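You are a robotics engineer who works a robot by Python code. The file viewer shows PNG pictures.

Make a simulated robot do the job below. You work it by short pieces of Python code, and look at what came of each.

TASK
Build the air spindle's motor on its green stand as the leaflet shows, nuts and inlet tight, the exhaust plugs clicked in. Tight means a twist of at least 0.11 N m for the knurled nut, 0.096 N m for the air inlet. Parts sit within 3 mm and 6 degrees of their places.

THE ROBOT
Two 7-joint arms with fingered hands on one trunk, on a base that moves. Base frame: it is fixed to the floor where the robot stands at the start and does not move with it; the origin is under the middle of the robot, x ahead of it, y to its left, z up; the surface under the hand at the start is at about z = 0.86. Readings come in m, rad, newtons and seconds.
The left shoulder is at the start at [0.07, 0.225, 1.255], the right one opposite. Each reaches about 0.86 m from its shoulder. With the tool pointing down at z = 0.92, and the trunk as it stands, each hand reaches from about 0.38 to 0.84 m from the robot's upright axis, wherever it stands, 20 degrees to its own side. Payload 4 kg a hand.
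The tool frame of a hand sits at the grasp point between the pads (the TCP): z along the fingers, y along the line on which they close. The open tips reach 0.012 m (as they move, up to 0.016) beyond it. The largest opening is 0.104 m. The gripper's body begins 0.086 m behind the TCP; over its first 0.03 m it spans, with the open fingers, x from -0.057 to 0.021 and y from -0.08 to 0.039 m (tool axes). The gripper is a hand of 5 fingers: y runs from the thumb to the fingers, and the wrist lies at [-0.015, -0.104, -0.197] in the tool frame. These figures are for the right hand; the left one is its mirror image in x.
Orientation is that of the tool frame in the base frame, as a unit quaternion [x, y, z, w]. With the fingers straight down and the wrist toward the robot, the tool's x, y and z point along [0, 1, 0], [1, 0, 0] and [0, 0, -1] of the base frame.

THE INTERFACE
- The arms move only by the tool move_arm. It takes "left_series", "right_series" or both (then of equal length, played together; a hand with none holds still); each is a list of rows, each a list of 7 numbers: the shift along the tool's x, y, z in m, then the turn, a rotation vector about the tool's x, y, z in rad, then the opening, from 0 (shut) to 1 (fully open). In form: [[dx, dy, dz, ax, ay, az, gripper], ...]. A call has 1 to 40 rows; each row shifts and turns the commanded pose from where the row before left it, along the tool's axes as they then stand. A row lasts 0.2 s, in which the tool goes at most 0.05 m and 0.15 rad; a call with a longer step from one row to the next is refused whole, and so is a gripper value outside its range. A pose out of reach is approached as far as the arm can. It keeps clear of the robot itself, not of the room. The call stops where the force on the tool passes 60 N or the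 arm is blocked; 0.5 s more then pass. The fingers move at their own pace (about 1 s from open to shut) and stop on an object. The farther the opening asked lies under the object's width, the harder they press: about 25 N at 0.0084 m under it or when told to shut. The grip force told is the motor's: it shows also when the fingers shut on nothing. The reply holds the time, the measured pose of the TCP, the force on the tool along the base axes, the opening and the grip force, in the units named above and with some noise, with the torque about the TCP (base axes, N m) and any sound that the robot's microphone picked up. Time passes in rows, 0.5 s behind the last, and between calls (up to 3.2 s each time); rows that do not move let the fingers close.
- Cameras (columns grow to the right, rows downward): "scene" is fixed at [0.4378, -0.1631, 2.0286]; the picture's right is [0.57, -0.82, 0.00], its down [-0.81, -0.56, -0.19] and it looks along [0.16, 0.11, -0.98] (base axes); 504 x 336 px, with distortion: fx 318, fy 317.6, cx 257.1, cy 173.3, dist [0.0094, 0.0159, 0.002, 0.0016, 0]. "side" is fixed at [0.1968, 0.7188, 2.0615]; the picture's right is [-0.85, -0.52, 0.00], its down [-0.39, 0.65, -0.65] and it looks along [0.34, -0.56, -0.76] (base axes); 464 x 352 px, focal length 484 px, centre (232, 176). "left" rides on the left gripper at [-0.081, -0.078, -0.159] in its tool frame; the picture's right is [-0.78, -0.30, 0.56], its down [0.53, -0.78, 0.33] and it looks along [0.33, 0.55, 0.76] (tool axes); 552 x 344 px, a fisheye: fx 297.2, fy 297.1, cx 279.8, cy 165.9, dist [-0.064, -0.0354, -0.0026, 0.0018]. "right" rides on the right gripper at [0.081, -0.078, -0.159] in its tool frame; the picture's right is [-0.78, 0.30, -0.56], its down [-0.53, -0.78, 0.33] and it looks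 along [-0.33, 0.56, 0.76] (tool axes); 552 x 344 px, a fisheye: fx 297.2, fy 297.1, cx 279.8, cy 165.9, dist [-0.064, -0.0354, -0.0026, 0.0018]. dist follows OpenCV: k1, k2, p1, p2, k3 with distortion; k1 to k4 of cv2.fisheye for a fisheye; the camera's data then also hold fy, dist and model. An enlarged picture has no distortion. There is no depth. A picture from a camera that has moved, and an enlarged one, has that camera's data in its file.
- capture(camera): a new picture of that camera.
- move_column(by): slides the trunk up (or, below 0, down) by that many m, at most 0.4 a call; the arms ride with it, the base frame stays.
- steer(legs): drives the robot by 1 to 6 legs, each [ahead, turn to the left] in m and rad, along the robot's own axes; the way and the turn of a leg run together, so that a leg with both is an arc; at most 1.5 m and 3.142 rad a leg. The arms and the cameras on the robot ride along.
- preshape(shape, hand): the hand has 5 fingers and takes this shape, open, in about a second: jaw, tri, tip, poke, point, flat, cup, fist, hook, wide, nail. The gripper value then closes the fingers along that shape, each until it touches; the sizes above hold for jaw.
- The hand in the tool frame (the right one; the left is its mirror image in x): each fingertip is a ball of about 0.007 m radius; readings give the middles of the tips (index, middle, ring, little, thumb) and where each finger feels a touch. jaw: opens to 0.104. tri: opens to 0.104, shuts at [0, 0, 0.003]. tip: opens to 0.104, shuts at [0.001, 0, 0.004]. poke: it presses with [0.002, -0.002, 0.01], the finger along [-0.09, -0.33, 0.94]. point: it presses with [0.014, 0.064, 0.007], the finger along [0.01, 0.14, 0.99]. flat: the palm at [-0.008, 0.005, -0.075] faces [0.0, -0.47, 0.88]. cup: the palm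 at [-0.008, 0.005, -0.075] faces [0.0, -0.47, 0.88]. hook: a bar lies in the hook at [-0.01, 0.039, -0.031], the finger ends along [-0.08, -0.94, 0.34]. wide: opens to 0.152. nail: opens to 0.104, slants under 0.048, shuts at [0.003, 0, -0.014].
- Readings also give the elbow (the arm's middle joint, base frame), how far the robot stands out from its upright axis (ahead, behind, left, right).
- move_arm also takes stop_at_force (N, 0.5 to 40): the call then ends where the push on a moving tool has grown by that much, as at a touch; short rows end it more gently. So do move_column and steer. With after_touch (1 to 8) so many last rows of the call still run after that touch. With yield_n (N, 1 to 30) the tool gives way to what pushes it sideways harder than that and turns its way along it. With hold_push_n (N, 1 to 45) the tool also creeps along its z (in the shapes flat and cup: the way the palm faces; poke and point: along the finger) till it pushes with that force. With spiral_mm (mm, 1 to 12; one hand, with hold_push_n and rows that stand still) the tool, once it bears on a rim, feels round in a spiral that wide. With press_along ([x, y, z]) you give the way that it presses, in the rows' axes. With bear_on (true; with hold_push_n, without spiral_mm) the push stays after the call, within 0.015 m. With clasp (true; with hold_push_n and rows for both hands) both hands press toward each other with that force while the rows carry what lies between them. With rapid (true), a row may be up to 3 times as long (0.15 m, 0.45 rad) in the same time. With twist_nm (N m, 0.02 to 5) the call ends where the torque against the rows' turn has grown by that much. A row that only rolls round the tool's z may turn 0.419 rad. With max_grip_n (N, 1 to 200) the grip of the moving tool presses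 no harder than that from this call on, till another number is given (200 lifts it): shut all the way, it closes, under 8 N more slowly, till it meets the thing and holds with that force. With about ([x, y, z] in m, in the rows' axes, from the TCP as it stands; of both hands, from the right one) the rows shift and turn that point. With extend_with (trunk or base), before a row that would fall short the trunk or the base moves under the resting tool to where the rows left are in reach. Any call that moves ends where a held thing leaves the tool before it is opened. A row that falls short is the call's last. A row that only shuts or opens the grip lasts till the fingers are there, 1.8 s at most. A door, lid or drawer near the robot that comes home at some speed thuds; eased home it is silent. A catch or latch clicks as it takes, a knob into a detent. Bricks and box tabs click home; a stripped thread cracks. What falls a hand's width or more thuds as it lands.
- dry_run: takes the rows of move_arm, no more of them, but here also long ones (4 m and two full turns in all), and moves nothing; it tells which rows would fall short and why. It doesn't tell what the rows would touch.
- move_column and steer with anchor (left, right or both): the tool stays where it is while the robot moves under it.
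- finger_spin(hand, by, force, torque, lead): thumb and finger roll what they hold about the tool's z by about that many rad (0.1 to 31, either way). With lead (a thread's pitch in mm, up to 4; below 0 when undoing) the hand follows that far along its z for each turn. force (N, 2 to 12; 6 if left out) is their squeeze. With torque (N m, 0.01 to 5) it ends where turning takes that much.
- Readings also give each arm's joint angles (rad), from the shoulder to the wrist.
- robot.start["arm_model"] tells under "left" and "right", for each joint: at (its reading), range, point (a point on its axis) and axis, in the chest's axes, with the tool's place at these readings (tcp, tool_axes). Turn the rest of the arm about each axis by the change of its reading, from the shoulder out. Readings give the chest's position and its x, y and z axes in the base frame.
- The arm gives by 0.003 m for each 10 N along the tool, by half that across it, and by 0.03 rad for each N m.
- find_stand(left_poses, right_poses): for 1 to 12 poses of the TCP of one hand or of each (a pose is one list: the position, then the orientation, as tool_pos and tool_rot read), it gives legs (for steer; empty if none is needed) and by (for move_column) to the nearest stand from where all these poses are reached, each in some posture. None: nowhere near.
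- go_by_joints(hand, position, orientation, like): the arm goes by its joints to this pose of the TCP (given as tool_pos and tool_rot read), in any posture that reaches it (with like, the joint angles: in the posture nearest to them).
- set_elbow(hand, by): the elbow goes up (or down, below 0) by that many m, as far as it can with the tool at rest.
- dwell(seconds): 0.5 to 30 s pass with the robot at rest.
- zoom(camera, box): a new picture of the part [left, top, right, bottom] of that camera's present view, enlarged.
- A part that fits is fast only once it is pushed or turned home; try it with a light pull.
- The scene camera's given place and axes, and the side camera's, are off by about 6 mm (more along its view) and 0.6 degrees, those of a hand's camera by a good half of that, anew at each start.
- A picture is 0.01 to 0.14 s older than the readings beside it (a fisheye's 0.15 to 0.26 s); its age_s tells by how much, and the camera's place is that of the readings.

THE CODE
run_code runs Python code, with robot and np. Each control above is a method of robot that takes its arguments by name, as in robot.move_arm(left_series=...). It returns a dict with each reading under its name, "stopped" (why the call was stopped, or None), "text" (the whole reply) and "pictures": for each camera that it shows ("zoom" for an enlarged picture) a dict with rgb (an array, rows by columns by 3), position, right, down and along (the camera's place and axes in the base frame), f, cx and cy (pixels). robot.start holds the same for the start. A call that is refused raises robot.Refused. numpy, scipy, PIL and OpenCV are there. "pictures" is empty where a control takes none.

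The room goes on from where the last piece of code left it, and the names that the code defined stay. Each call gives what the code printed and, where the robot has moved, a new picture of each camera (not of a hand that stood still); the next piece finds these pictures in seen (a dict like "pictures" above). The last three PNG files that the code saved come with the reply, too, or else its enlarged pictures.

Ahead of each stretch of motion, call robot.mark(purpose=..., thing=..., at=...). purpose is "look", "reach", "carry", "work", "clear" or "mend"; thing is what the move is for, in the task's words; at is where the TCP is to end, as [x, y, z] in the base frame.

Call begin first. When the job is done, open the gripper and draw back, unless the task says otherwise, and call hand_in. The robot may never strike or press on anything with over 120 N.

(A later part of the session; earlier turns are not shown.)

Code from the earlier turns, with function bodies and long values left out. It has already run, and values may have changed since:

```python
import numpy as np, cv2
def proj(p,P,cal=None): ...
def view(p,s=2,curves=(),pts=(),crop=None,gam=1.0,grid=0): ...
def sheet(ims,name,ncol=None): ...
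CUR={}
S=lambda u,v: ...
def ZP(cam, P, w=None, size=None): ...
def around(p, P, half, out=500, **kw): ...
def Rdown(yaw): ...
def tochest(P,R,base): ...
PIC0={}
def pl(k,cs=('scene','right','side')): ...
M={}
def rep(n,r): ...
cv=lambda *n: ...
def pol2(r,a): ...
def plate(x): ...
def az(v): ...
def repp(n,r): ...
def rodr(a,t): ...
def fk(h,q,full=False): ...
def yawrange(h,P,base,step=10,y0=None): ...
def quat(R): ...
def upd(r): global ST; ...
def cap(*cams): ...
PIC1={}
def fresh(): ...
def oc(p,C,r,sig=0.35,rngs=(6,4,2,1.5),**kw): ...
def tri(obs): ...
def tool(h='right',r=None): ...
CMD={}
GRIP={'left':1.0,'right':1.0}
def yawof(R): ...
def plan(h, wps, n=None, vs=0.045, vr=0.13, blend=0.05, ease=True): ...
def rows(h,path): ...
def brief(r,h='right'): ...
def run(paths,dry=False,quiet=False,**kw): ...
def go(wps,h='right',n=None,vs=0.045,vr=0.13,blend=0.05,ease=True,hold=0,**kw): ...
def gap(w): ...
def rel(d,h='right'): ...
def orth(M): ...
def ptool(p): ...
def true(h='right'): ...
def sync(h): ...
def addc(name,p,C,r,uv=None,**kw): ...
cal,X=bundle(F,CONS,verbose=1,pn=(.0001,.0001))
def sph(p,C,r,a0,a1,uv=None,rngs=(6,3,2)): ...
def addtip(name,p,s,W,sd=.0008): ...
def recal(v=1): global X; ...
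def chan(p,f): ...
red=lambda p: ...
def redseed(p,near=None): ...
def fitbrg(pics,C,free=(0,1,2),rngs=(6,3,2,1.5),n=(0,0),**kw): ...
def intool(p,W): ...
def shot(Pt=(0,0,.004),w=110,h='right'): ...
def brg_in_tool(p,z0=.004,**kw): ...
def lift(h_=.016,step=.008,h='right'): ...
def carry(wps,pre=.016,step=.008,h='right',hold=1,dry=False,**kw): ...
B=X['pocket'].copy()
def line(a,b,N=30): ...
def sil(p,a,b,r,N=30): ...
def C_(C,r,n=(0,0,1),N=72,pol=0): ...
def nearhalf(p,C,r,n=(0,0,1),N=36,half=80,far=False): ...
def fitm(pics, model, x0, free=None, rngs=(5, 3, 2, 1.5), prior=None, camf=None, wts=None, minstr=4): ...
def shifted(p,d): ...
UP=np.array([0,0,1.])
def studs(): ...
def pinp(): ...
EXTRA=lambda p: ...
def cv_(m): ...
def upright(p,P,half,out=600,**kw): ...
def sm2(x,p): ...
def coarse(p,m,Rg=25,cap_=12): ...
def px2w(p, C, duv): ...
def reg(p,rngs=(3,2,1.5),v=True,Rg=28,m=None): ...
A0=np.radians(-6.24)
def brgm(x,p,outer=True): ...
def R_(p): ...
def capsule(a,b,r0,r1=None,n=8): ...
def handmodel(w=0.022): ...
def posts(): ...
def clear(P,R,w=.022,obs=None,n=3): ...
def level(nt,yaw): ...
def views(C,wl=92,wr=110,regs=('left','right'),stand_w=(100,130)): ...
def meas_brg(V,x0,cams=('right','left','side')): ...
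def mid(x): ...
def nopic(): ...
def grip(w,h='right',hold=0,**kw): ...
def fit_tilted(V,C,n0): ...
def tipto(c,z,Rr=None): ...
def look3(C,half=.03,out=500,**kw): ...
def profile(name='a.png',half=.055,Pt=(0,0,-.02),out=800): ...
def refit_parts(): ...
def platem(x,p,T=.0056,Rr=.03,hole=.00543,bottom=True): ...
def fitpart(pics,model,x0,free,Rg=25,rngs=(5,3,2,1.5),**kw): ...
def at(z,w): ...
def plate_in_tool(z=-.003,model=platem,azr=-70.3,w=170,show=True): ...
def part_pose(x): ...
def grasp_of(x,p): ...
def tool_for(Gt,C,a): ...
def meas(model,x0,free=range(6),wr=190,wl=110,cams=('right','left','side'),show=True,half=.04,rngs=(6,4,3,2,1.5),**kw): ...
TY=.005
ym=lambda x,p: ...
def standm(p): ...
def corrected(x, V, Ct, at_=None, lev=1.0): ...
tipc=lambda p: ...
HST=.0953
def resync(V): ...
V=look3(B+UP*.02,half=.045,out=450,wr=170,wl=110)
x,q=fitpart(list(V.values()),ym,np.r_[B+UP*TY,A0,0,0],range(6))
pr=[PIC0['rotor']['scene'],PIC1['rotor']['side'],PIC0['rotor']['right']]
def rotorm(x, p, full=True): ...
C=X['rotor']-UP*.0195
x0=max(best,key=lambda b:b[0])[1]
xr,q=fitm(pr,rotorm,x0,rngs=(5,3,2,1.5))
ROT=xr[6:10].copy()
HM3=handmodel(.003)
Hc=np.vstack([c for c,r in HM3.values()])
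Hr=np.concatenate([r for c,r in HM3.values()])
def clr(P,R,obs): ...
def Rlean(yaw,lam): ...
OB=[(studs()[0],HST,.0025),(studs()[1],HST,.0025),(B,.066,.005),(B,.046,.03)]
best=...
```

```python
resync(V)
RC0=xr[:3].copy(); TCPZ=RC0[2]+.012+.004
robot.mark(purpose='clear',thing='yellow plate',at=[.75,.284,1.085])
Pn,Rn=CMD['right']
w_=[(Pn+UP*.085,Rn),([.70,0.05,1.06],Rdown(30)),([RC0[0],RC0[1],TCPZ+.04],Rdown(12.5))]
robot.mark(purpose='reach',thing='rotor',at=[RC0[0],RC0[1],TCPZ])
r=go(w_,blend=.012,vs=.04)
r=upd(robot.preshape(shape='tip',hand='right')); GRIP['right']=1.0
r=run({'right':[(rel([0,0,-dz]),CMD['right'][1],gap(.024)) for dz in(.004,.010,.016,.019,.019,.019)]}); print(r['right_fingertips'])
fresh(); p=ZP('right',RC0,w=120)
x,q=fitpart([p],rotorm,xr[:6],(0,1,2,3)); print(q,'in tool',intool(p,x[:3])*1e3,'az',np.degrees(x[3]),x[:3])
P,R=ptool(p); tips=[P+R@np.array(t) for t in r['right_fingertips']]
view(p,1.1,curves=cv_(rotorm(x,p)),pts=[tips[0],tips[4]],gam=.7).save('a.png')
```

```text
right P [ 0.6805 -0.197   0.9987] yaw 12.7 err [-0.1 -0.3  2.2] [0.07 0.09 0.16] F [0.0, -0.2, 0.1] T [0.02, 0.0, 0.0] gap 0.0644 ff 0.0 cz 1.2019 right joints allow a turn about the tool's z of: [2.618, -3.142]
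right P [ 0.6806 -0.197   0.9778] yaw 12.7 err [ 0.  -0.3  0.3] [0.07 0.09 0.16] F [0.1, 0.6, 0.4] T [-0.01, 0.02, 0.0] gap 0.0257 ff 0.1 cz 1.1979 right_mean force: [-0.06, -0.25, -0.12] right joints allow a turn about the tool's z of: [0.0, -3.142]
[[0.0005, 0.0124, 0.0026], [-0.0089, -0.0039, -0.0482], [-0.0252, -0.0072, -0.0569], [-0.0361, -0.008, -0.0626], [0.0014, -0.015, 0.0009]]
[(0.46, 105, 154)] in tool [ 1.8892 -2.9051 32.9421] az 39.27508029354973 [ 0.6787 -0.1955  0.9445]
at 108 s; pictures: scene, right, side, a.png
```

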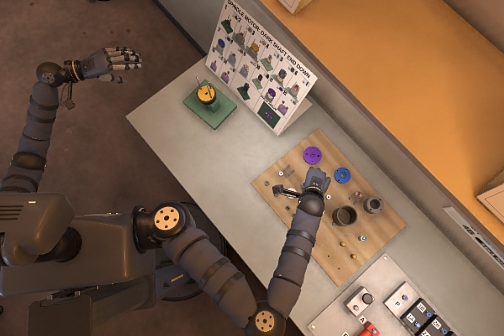

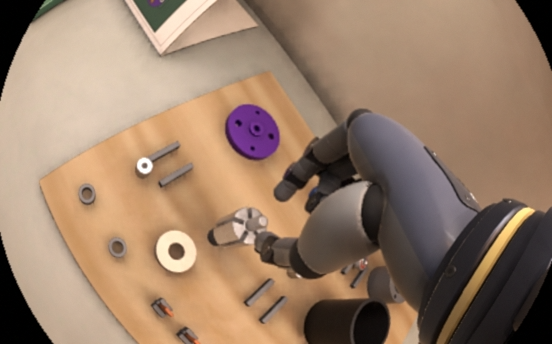

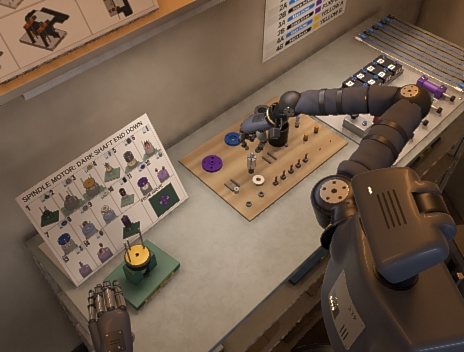

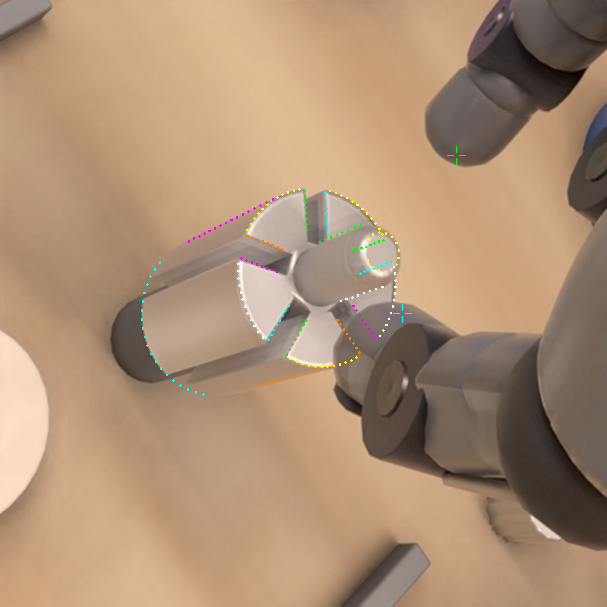

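```python
r=upd(robot.dwell(seconds=0.5)); print(r['right_fingertips'],r['right_finger_gap'])
fresh(); p=ZP('right',RC0,w=120)
x,q=fitpart([p],lambda x,p:rotorm(x,p),np.r_[xr[:6],ROT],(0,1,3,6,8)); print(q,'in tool',intool(p,x[:3])*1e3,'az',np.degrees(x[3]),x[:3],x[6:]*1e3)
P,R=ptool(p); tips=[P+R@np.array(t) for t in r['right_fingertips']]; print(P,r['right_tool_pos'])
view(p,1.1,curves=cv_(rotorm(x,p)),pts=[tips[0],tips[4]],gam=.7).save('a.png')
```

```text
[[-0.0001, 0.0195, 0.004], [-0.0087, -0.0041, -0.047], [-0.0248, -0.0065, -0.0546], [-0.0364, -0.0077, -0.0614], [0.0006, -0.0194, 0.0026]] 0.0211
[(0.4, 99, 139)] in tool [ 0.1227 -1.3188 36.9311] az 39.20148683852192 [ 0.6806 -0.1969  0.9405] [14.7779 40.5614 20.4915  1.942 ]
[ 0.6819 -0.1966  0.9775] [0.6806, -0.1971, 0.9778]
at 109 s; pictures: scene, right, side, a.png
```

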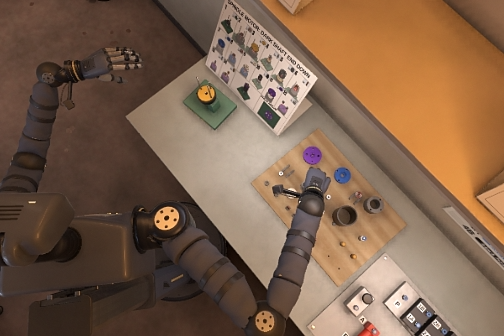

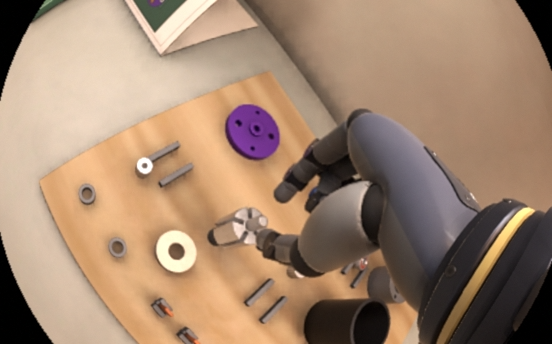

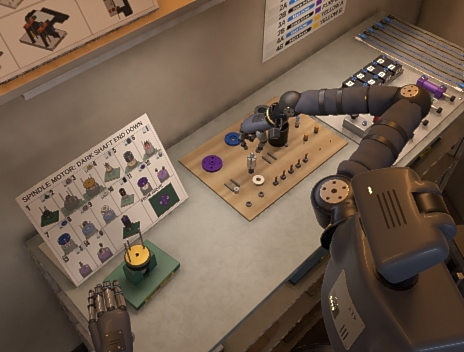

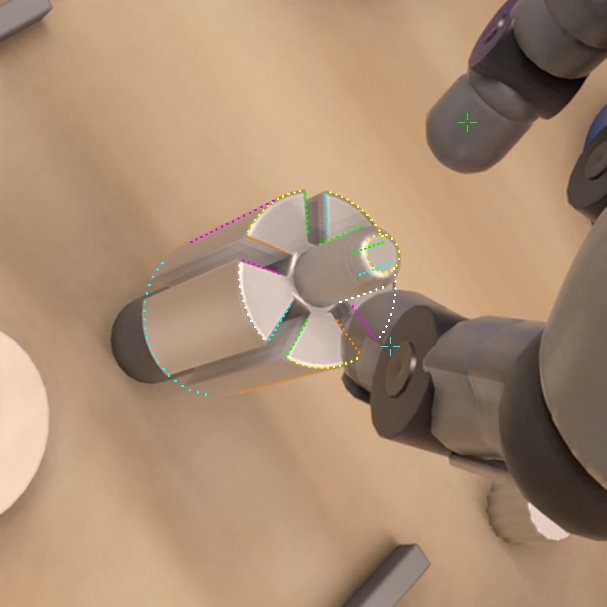

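```python
Rr=CMD['right'][1]; d=Rr@np.array([-.0005,-.0013,0])
r=go([(rel(d+[0,0,-.008]),None),(rel(d+[0,0,-.0224]),None)],vs=.012,blend=.002,hold=1)
r=grip(0,max_grip_n=12,hold=1); print(r['right_fingertips'])
robot.mark(purpose='carry',thing='rotor',at=[B[0],B[1],B[2]+.06])
r=run({'right':lift(.042,.007)+[(rel([0,0,.042]),Rr,0)]*2})
fresh(); P,R=ptool(CUR['right']); C=P+R@[0,0,.0145]; p=ZP('right',C+[0,0,-.02],w=130); ps=ZP('side',C+[0,0,-.025])
sheet([view(p,1.1,gam=.7),around(ps,C+[0,0,-.025],.065,600,gam=.7)],'a.png')
```

```text
right P [ 0.6819 -0.1989  0.9561] yaw 12.7 err [ 2.5 -1.5  1. ] [-0.02  0.16  0.16] F [0.2, 0.8, -0.6] T [0.04, 0.05, 0.01] gap 0.0217 ff 0.0 cz 1.1979 right joints allow a turn about the tool's z of: [0.0, -3.142]
right P [ 0.6821 -0.1989  0.9559] yaw 12.7 err [ 2.7 -1.5  0.8] [0.07 0.09 0.16] F [-0.7, 0.2, -0.1] T [-0.02, -0.03, -0.02] gap 0.004 ff 11.9 cz 1.1979 right_mean force: [0.12, -0.17, -0.05] right_touch: [[0.0024, 0.0039, 0.0041], -, -, -, [0.0009, -0.0054, 0.0032]] right joints allow a turn about the tool's z of: [0.0, -3.142]
[[0.0009, 0.0079, 0.0038], [-0.0094, -0.0037, -0.0541], [-0.0254, -0.0067, -0.0616], [-0.0361, -0.0086, -0.068], [-0.0008, -0.0092, 0.0038]]
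right P [ 0.6795 -0.1973  0.9983] yaw 12.7 err [0.1 0.1 1.2] [0.07 0.09 0.16] F [0.3, 0.1, -2.2] T [0.0, -0.02, -0.04] gap 0.0035 ff 12.1 cz 1.1979 right_mean force: [0.06, -0.09, -1.11] right_touch: [[0.0011, 0.0045, 0.0041], -, -, -, [0.0026, -0.0057, 0.0032]] right joints allow a turn about the tool's z of: [0.175, -3.142]
at 114 s; pictures: scene, right, side, a.png
```

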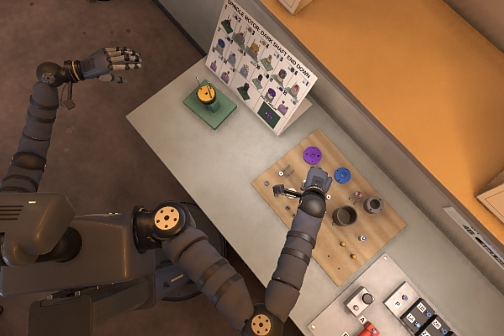

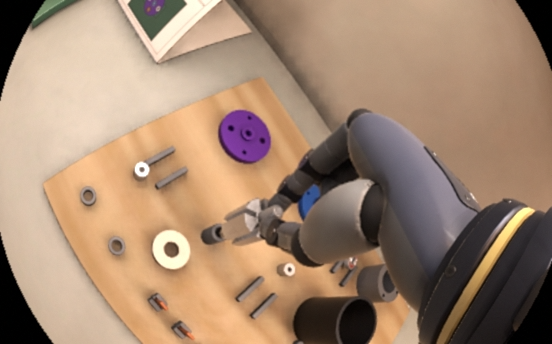

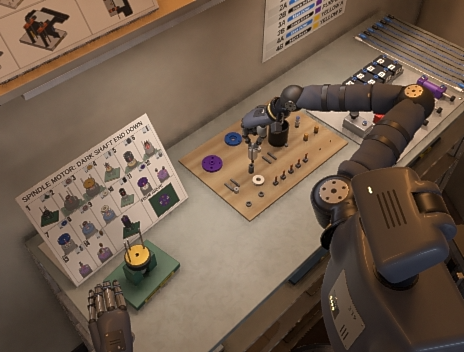

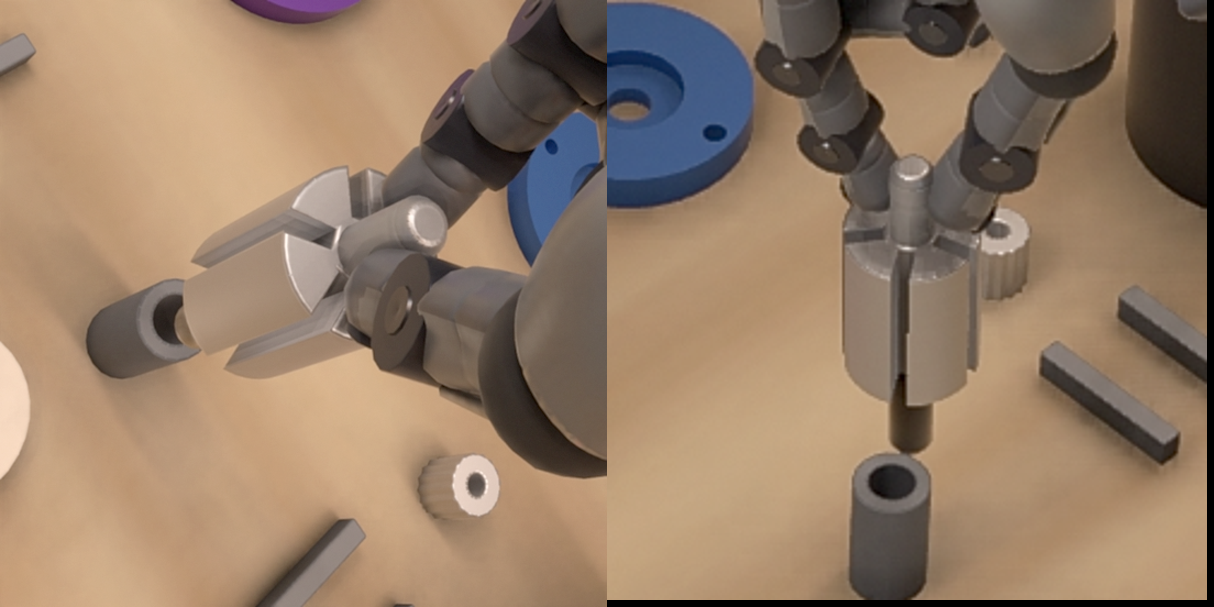

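```python
ROT=np.array([.0148,.0405,.0205,.0019])
def rotorm2(x,p):
    o=rotorm(x[:6],p); n=np.r_[x[4:6],1.];n/=np.linalg.norm(n); C=x[:3]
    if p['cam']=='left': o+=sil(p,C-n*.048,C-n*.066,.005,10)
    return o
x,q=fitpart([p,ps],rotorm2,np.r_[C,xr[3],0,0],range(6),rngs=(14,10,6,4,2,1.5)); print(q,intool(p,x[:3])*1e3,np.degrees(x[3:6]))
Gr=grasp_of(x,p); sheet([around(pp,x[:3]-UP*.02,.045,450,curves=cv_(rotorm2(x,pp)),gam=.7) for pp in(p,ps)],'b.png')
Ct=B+UP*(.005+.012+.031+.0405)
Pt,Rt=tool_for(Gr,Ct,np.radians(66)); print(Pt,yawof(Rt),np.degrees(np.arccos(-Rt[2,2])))
```

```text
[(0.36, 93, 122), (0.4, 108, 145)] [ 2.3637 -0.5123 14.9749] [37.8039  1.0106  0.7237]
[0.7508 0.2814 1.0684] 40.87295272219633 1.1963731199794463
at 114 s; pictures: b.png
```

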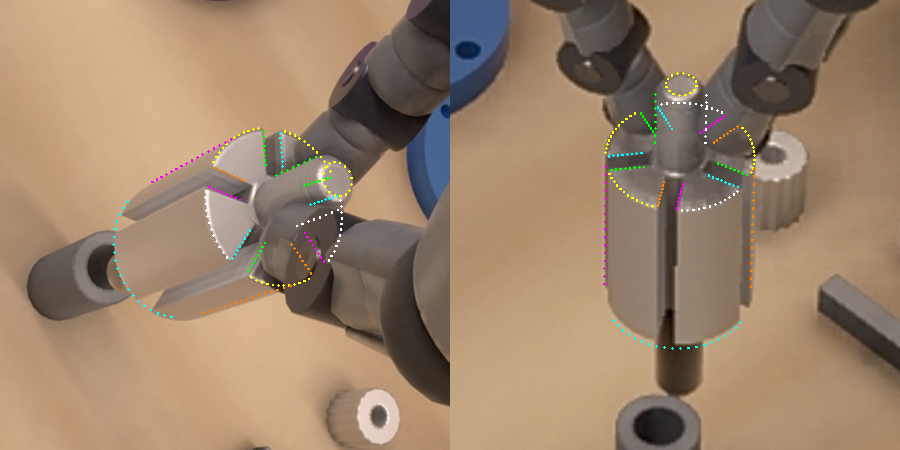

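```python
w_=[([.69,-.1,1.08],None),([.735,.20,1.168],Rt),(Pt+UP*.10,Rt),(Pt,Rt)]
r=carry(w_,pre=0,blend=.03,hold=2,max_grip_n=9)
x,V=meas(rotorm2,np.r_[Ct,np.radians(66),0,0],wr=130,half=.06,rngs=(10,6,4,2,1.5))
nr=part_pose(x)[1][:,2]; print('tip',(x[:3]-nr*.07-B)*1e3,intool(V['right'],x[:3])*1e3)
```

```text
right P [0.7527 0.2811 1.0691] yaw 41.1 err [ 1.9 -0.3  0.7] [0.04 0.2  0.2 ] F [-0.6, 0.3, -0.7] T [-0.04, 0.0, -0.01] gap 0.0032 ff 8.9 cz 1.1978 right_mean force: [0.2, 0.27, -2.01] right_touch: [[0.0019, 0.0045, 0.0043], -, -, -, [0.0024, -0.0046, 0.0027]] right joints allow a turn about the tool's z of: [2.269, -2.618]
reg right [ 0.21  1.42 -2.06] along 1.9 [(0.22, 197, 217)]
reg left [ 5.3   0.38 -2.  ] along 4.5 [(0.31, 200, 217)]
[(0.41, 99, 139), (0.47, 93, 130), (0.5, 69, 115)] C-B [ 0.21  1.13 88.85] daz 71.77 tilt [-0.08  0.83]
tip [ 0.3095  0.1143 18.8529] [ 3.1951 -0.999  13.6123]
at 118 s; pictures: scene, right, side, a.png
```

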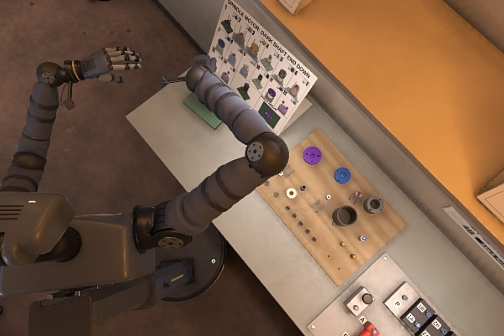

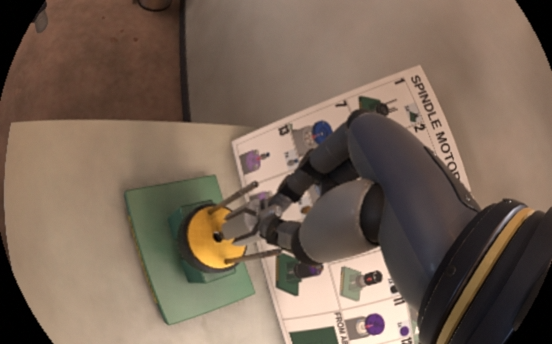

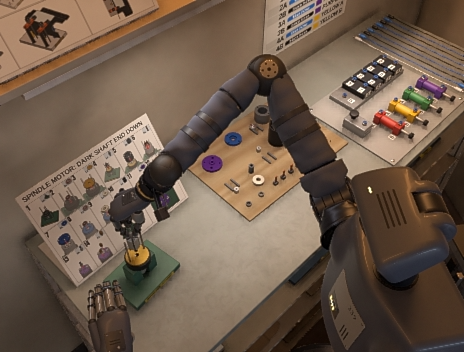

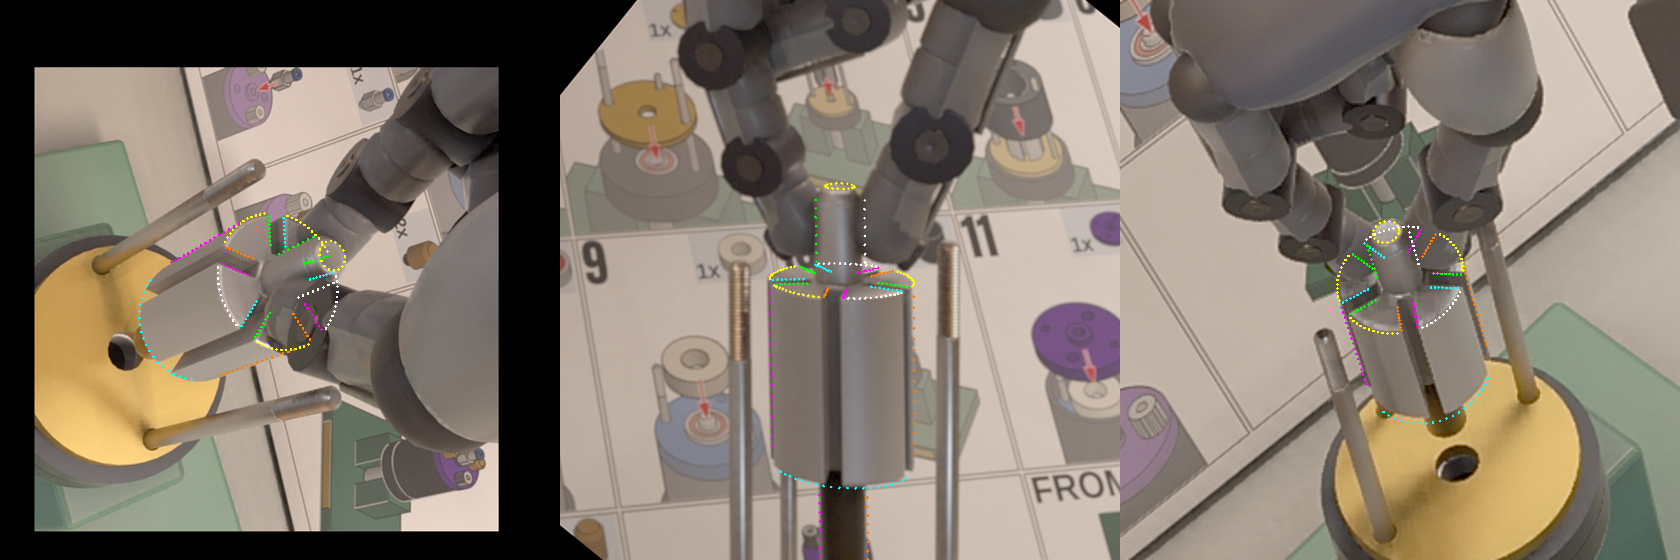

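```python
print(r['right_elbow'])
resync(V)
Pc,Rc=corrected(x,V,np.r_[B[:2],x[2]-.004],np.radians(66))
r=go([(Pc,Rc),(Pc-UP*.043,Rc)],vs=.004,blend=.0005,ease=False,stop_at_force=5,hold=1)
x,V=meas(rotorm,np.r_[B[:2],max(B[2]+.0455,x[2]-.004+CMD['right'][0][2]-Pc[2]),np.radians(66),0,0],wr=130,half=.045)
```

```text
[0.5871, -0.0781, 1.3746]
right P [0.7513 0.2799 1.0255] yaw 41.4 err [-0.5 -1.1  5.2] [0.35 0.06 0.04] F [-1.3, -0.1, 1.0] T [-0.03, 0.01, 0.0] gap 0.0032 ff 9.1 cz 1.1978 right_touch: [[0.0024, 0.004, 0.0043], -, -, -, [0.0024, -0.0053, 0.0036]] right joints allow a turn about the tool's z of: [2.269, -0.175]
reg right [ 0.3  -0.91  0.29] along -0.1 [(0.28, 173, 192)]
reg left [ 5.7  -0.18 -2.14] along 5.2 [(0.33, 140, 168)]
[(0.49, 72, 124), (0.49, 93, 137), (0.51, 69, 101)] C-B [-0.23 -0.67 46.89] daz 72.04 tilt [-0.38 -0.5 ]
at 121 s; pictures: scene, right, side, a.png
```

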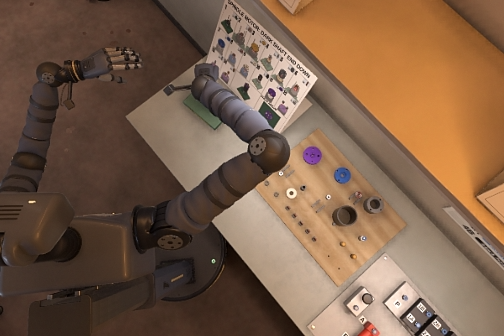

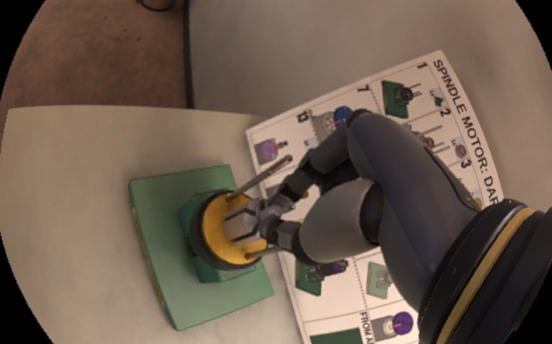

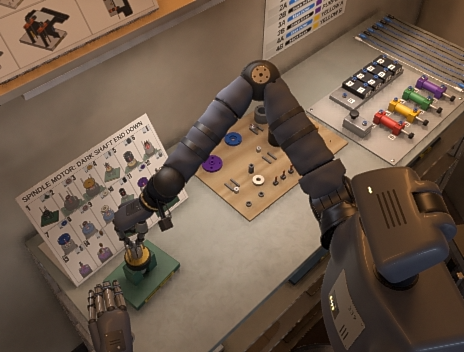

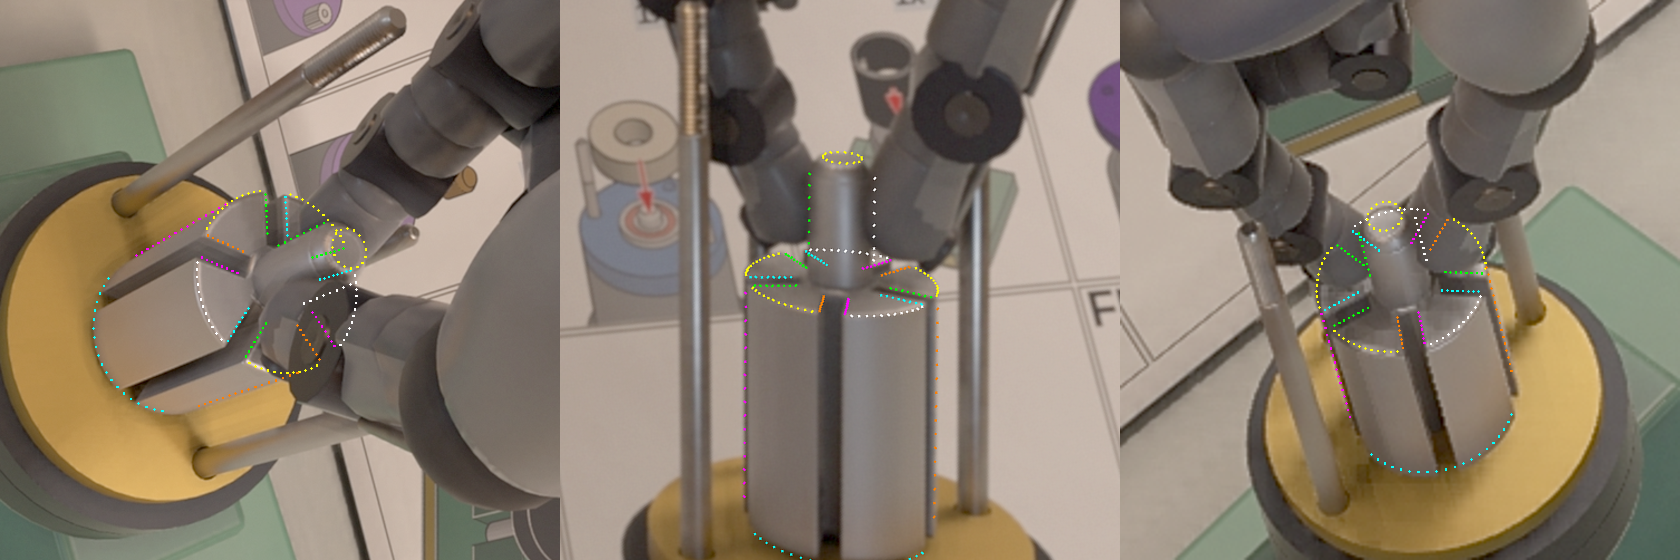

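```python
robot.mark(purpose='work',thing='rotor',at=list(rel([0,0,-.002])))
r=go([(rel([0,0,-.002]),None)],hold=2)
robot.mark(purpose='clear',thing='rotor',at=list(rel([0,0,.07])))
r=run({'right':[(rel([0,0,.004]),CMD['right'][1],0.0)]+[(rel([0,0,.004]),CMD['right'][1],gap(.018))]*3})
r=go([(rel([0,0,.05]),None)],vs=.02,hold=1)
x,V=meas(rotorm,np.r_[B+UP*.046,np.radians(66),0,0],wr=130,half=.045)
```

```text
right P [0.7513 0.2807 1.0247] yaw 41.4 err [-0.5 -0.3  6.4] [0.45 0.01 0.04] F [1.0, -0.8, 3.8] T [0.03, -0.01, 0.03] gap 0.0032 ff 8.9 cz 1.1978 right_mean force: [0.79, -0.05, 3.14] right_touch: [[0.0022, 0.004, 0.0036], -, -, -, [0.002, -0.0047, 0.0029]] right joints allow a turn about the tool's z of: [2.269, -0.175]
right P [0.7515 0.2806 1.0249] yaw 41.3 err [-0.3 -0.4  2.6] [ 0.25  0.1  -0.07] F [0.2, -0.6, 1.0] T [0.02, -0.05, 0.01] gap 0.0165 ff 0.1 cz 1.1978 right_mean force: [0.17, -0.07, -0.03] right joints allow a turn about the tool's z of: [2.269, -0.175]
right P [0.7513 0.2805 1.0754] yaw 41.3 err [-0.5 -0.5  3.1] [ 0.25  0.1  -0.07] F [0.3, 0.4, -0.5] T [-0.01, -0.01, 0.01] gap 0.0165 ff 0.1 cz 1.1978 right joints allow a turn about the tool's z of: [2.269, -2.793]
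reg right [-1.47  1.86 -1.68] along 0.9 [(0.27, 188, 222)]
reg left [ 5.48 -0.3  -2.03] along 5.0 [(0.31, 177, 191)]
[(0.41, 125, 162), (0.4, 143, 177), (0.44, 164, 206)] C-B [-0.08 -0.55 44.91] daz 72.39 tilt [-0.3  -0.14]
at 125 s; pictures: scene, right, side, a.png
```

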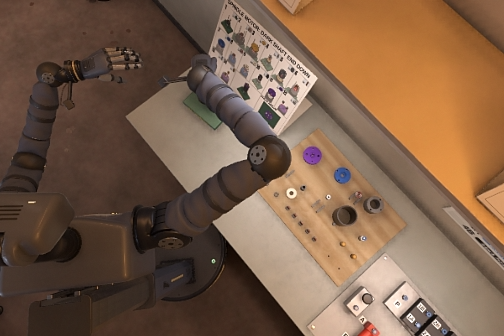

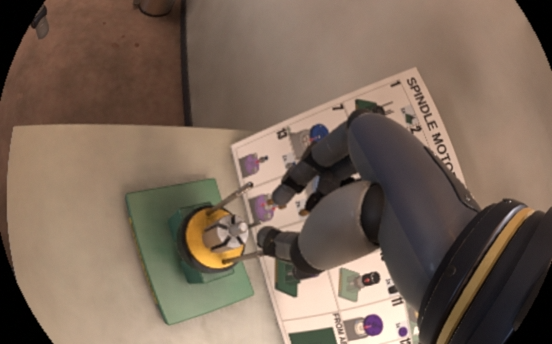

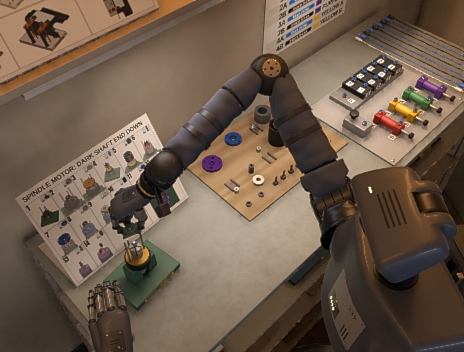

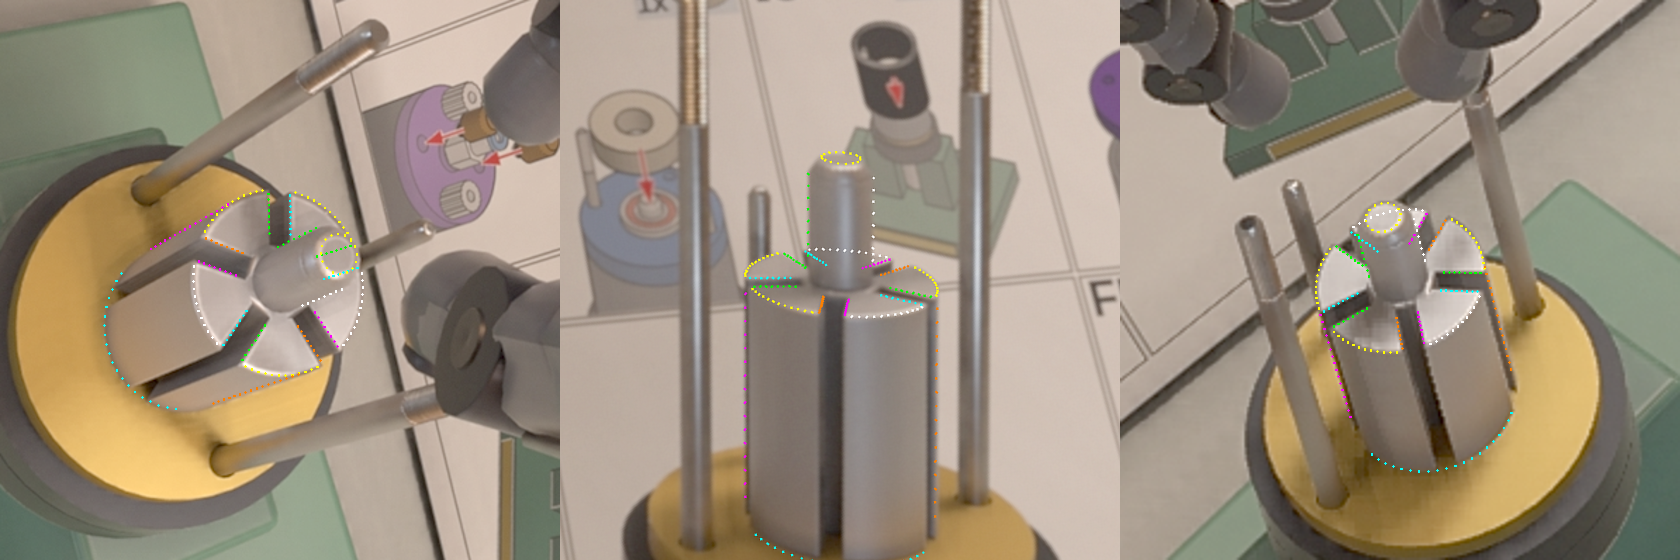

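```python
resync(V); ROT=np.array([.0148,.040,.020,.0019]); SLOT=x[3]
CY=M['cylP'][:3].copy(); ypick=55-np.degrees(A0-M['cylP'][3]); print(ypick)
Rk=Rdown(ypick); Pk=CY-Rk@np.array([-.0025,0,-.0075])
robot.mark(purpose='reach',thing='grey cylinder',at=list(Pk))
r=go([(rel([-.005,-.03,.012]),None,gap(.04)),([.73,-.2,1.04],Rdown(-10),gap(.075)),(Pk+UP*.07,Rk)],blend=.05)
r=upd(robot.preshape(shape='tri',hand='right')); GRIP['right']=1.0
r=run({'right':[(Pk+UP*dz,Rk,gap(.074)) for dz in(.064,.052,.040,.030,.026,.026,.026,.026)]}); print(r['right_fingertips'],r['right_elbow'])
def cylm(x,p):
    o=platem(x,p,hole=0,bottom=False); C,Rp=part_pose(x); n=Rp[:,2]
    return o+[C_(C-Rp[:,0]*.0024,.01786,n,48),nearhalf(p,C-n*.0405,.03,n,40,70)]+sil(p,C-n*.003,C-n*.038,.03,14)
fresh(); p=ZP('right',CY-UP*.01,w=190)
x,q=fitpart([p],cylm,np.r_[M['cylP'][:4],0,0],(0,1,2,3)); print(q,'in tool',intool(p,x[:3])*1e3,'az rel',np.degrees(x[3])-yawof(ptool(p)[1]),x[:3])
P,R=ptool(p); tips=[P+R@np.array(t) for t in r['right_fingertips']]
view(p,1.1,curves=cv_(cylm(x,p)),pts=tips,gam=.7).save('a.png')
```

```text
-39.77941084101272
right P [ 0.7753 -0.4354  0.9719] yaw -39.6 err [0.6 0.3 0. ] [ 0.05 -0.1   0.19] F [0.0, 0.2, -0.2] T [-0.05, 0.03, -0.02] gap 0.0778 ff 0.0 cz 1.1976 right joints allow a turn about the tool's z of: [1.571, -1.047]
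right P [ 0.7749 -0.4379  0.928 ] yaw -39.6 err [ 0.2 -2.2  0.1] [-0.01 -0.26  0.19] F [-0.2, -0.4, -0.1] T [0.05, 0.01, -0.01] gap 0.073 ff 0.1 cz 1.1976 right_mean force: [0.03, -0.13, -0.02] right joints allow a turn about the tool's z of: [1.571, -1.047]
[[0.0086, 0.0443, 0.0037], [-0.009, 0.0445, 0.0034], [-0.0248, -0.0071, -0.0551], [-0.0357, -0.0094, -0.0626], [-0.0001, -0.0438, 0.0026]] [0.4351, -0.267, 1.2771]
[(0.12, 251, 252)] in tool [-1.2514 -1.659  18.5812] az rel -61.39081407530456 [ 0.7735 -0.4359  0.9094]
at 132 s; pictures: scene, right, side, a.png
```

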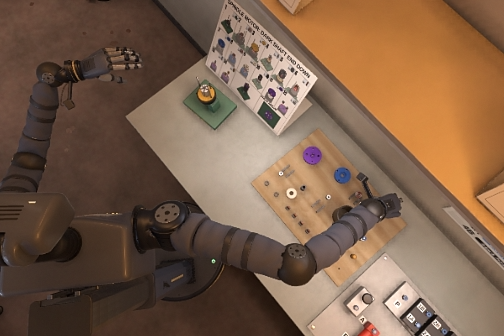

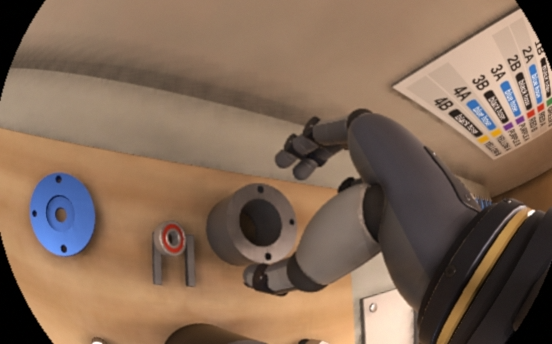

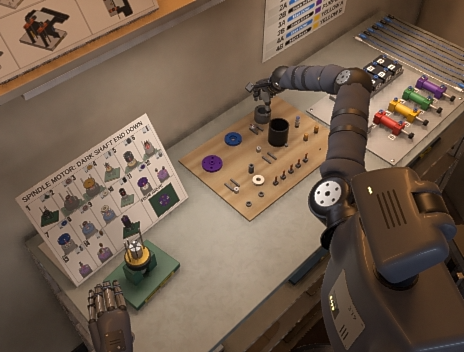

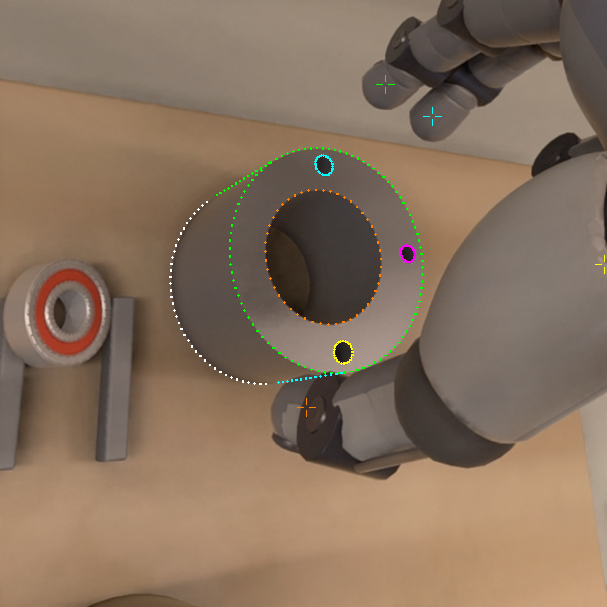

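```python
PB2=ZP('right',[.777,-.3765,.882],w=92); PBL=ZP('right',M['blueP'][:3],w=110); PCY=p
d=Rk@np.array([-.00125+.0001,-.00166-.0007,0])
r=go([(rel(d+[0,0,-.008]),None),(rel(d+[0,0,-.026]),None)],vs=.012,blend=.002,hold=1)
r=grip(0,max_grip_n=24,hold=1); print(r['right_fingertips'])
robot.mark(purpose='carry',thing='grey cylinder',at=[B[0],B[1],B[2]+.04])
r=run({'right':lift(.016,.005)+[(rel([0,0,.016]),Rk,0)]*3})
x,p=plate_in_tool(z=-.0075,model=cylm,azr=-61.4,w=200)
```

```text
right P [ 0.7712 -0.4365  0.9033] yaw -39.4 err [-0.9 -1.5  1.4] [-0.11 -0.3   0.35] F [-0.3, 0.4, -0.8] T [-0.01, 0.01, 0.0] gap 0.073 ff 0.1 cz 1.1976 right joints allow a turn about the tool's z of: [1.571, 0.0]
right P [ 0.7711 -0.4366  0.9031] yaw -39.4 err [-1.  -1.6  1.2] [-0.11 -0.3   0.35] F [0.3, 0.3, 0.4] T [0.02, 0.02, 0.02] gap 0.0484 ff 24.2 cz 1.1976 right_mean force: [0.2, -0.09, -0.03] right_touch: [[0.0079, 0.029, 0.0037], [-0.0082, 0.0305, 0.0042], -, -, [-0.0004, -0.0282, 0.0027]] right joints allow a turn about the tool's z of: [1.571, 0.0]
[[0.0093, 0.0335, 0.0045], [-0.0087, 0.0344, 0.0043], [-0.0258, -0.007, -0.0614], [-0.0359, -0.0082, -0.0669], [0.0009, -0.0335, 0.0029]]
right P [ 0.7716 -0.4369  0.9196] yaw -39.4 err [-0.5 -1.9  1.7] [-0.11 -0.3   0.35] F [0.2, 0.1, -4.7] T [0.03, 0.02, 0.03] gap 0.0478 ff 24.1 cz 1.1978 right_mean force: [-0.05, 0.09, -5.04] right_touch: [[0.0078, 0.0292, 0.0036], [-0.0079, 0.0295, 0.0041], -, -, [-0.0006, -0.0281, 0.0024]] right joints allow a turn about the tool's z of: [1.571, 0.0]
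[(0.16, 161, 164)] in tool [-0.6485  1.0769 -7.0949] n [ 0.0071  0.0028 -1.    ] az rel -61.67
at 138 s; pictures: scene, right, side, a.png
```

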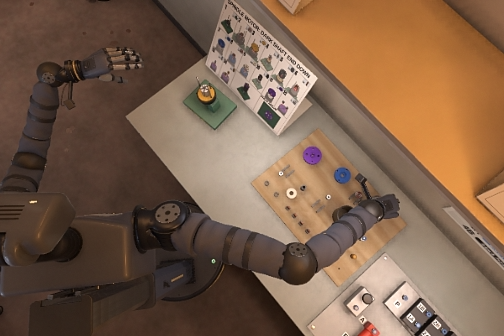

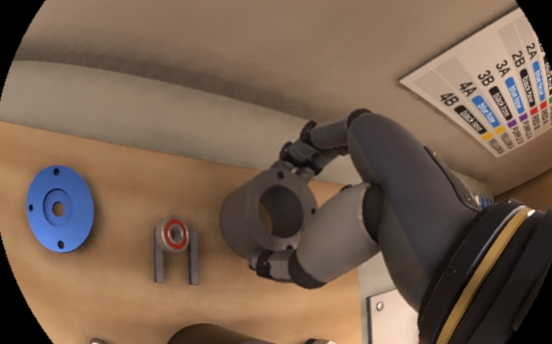

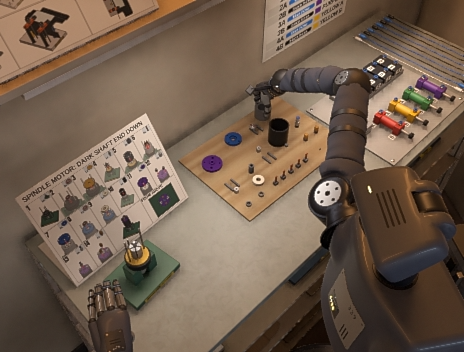

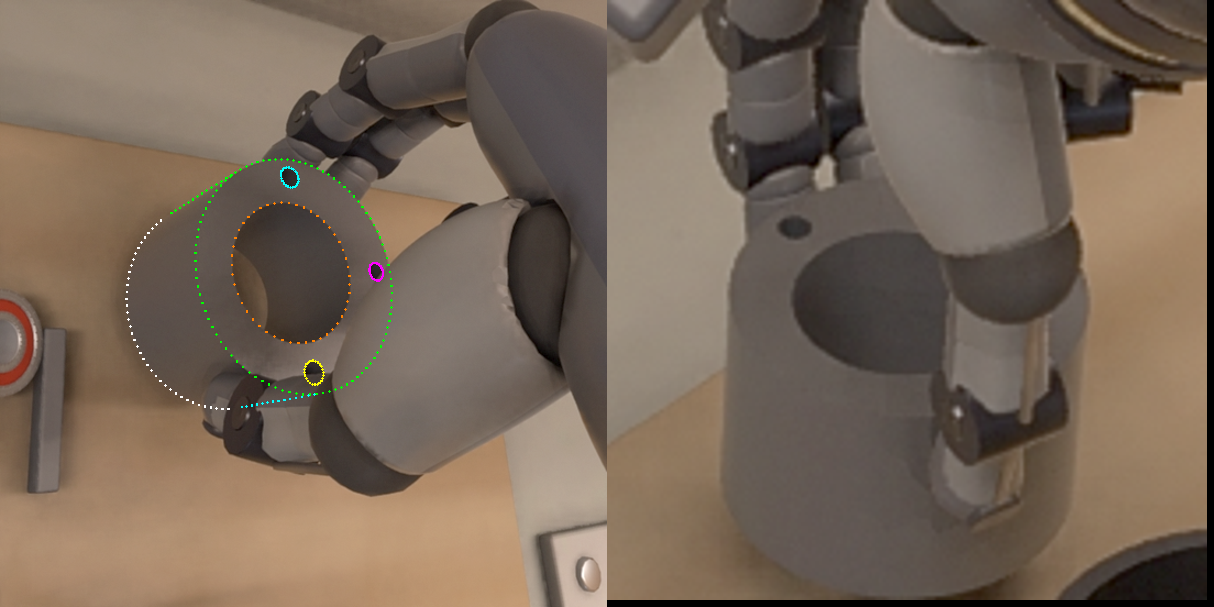

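```python
Gc=grasp_of(x,p); HC=.0405; Ct=B+UP*(HST+HC+.007); Pt,Rt=tool_for(Gc,Ct,A0); print(Pt,yawof(Rt))
w_=[(rel([0,0,.10]),None),([.75,-.15,1.08],Rdown(0)),([.735,.19,1.125],Rdown(48)),(Pt+UP*.02,Rt),(Pt,Rt)]
r=carry(w_,pre=0,vs=.04,vr=.12,hold=2); print(r['right_elbow'])
x,V=meas(cylm,np.r_[Ct,A0,0,0],wr=210,wl=120,half=.05)
C,Rp=part_pose(x); print('bottom',(C-Rp[:,2]*HC-B)*1e3)
```

```text
[0.7478 0.2827 1.1006] 55.43333056803791
right P [0.7471 0.2821 1.1019] yaw 55.2 err [-0.7 -0.6  1.3] [ 0.07 -0.02 -0.24] F [0.4, 0.8, -4.5] T [-0.02, 0.02, 0.03] gap 0.0469 ff 23.7 cz 1.1975 right_mean force: [0.07, -0.18, -4.82] right_touch: [[0.0069, 0.0286, 0.0038], [-0.0087, 0.0304, 0.0038], -, -, [-0.0007, -0.028, 0.0031]] right joints allow a turn about the tool's z of: [2.269, -2.269]
[0.5829, -0.0926, 1.3747]
reg right [-1.86 -0.31 -0.53] along -0.3 [(0.18, 127, 141)]
reg left [ 5.87 -1.4  -2.33] along 6.0 [(0.33, 186, 207)]
[(0.58, 98, 158), (0.46, 169, 223), (0.19, 230, 242)] C-B [  0.63  -1.22 143.36] daz 0.10 tilt [ 1.6  -0.66]
bottom [ -0.4975  -0.758  102.8757]
at 143 s; pictures: scene, right, side, a.png
```

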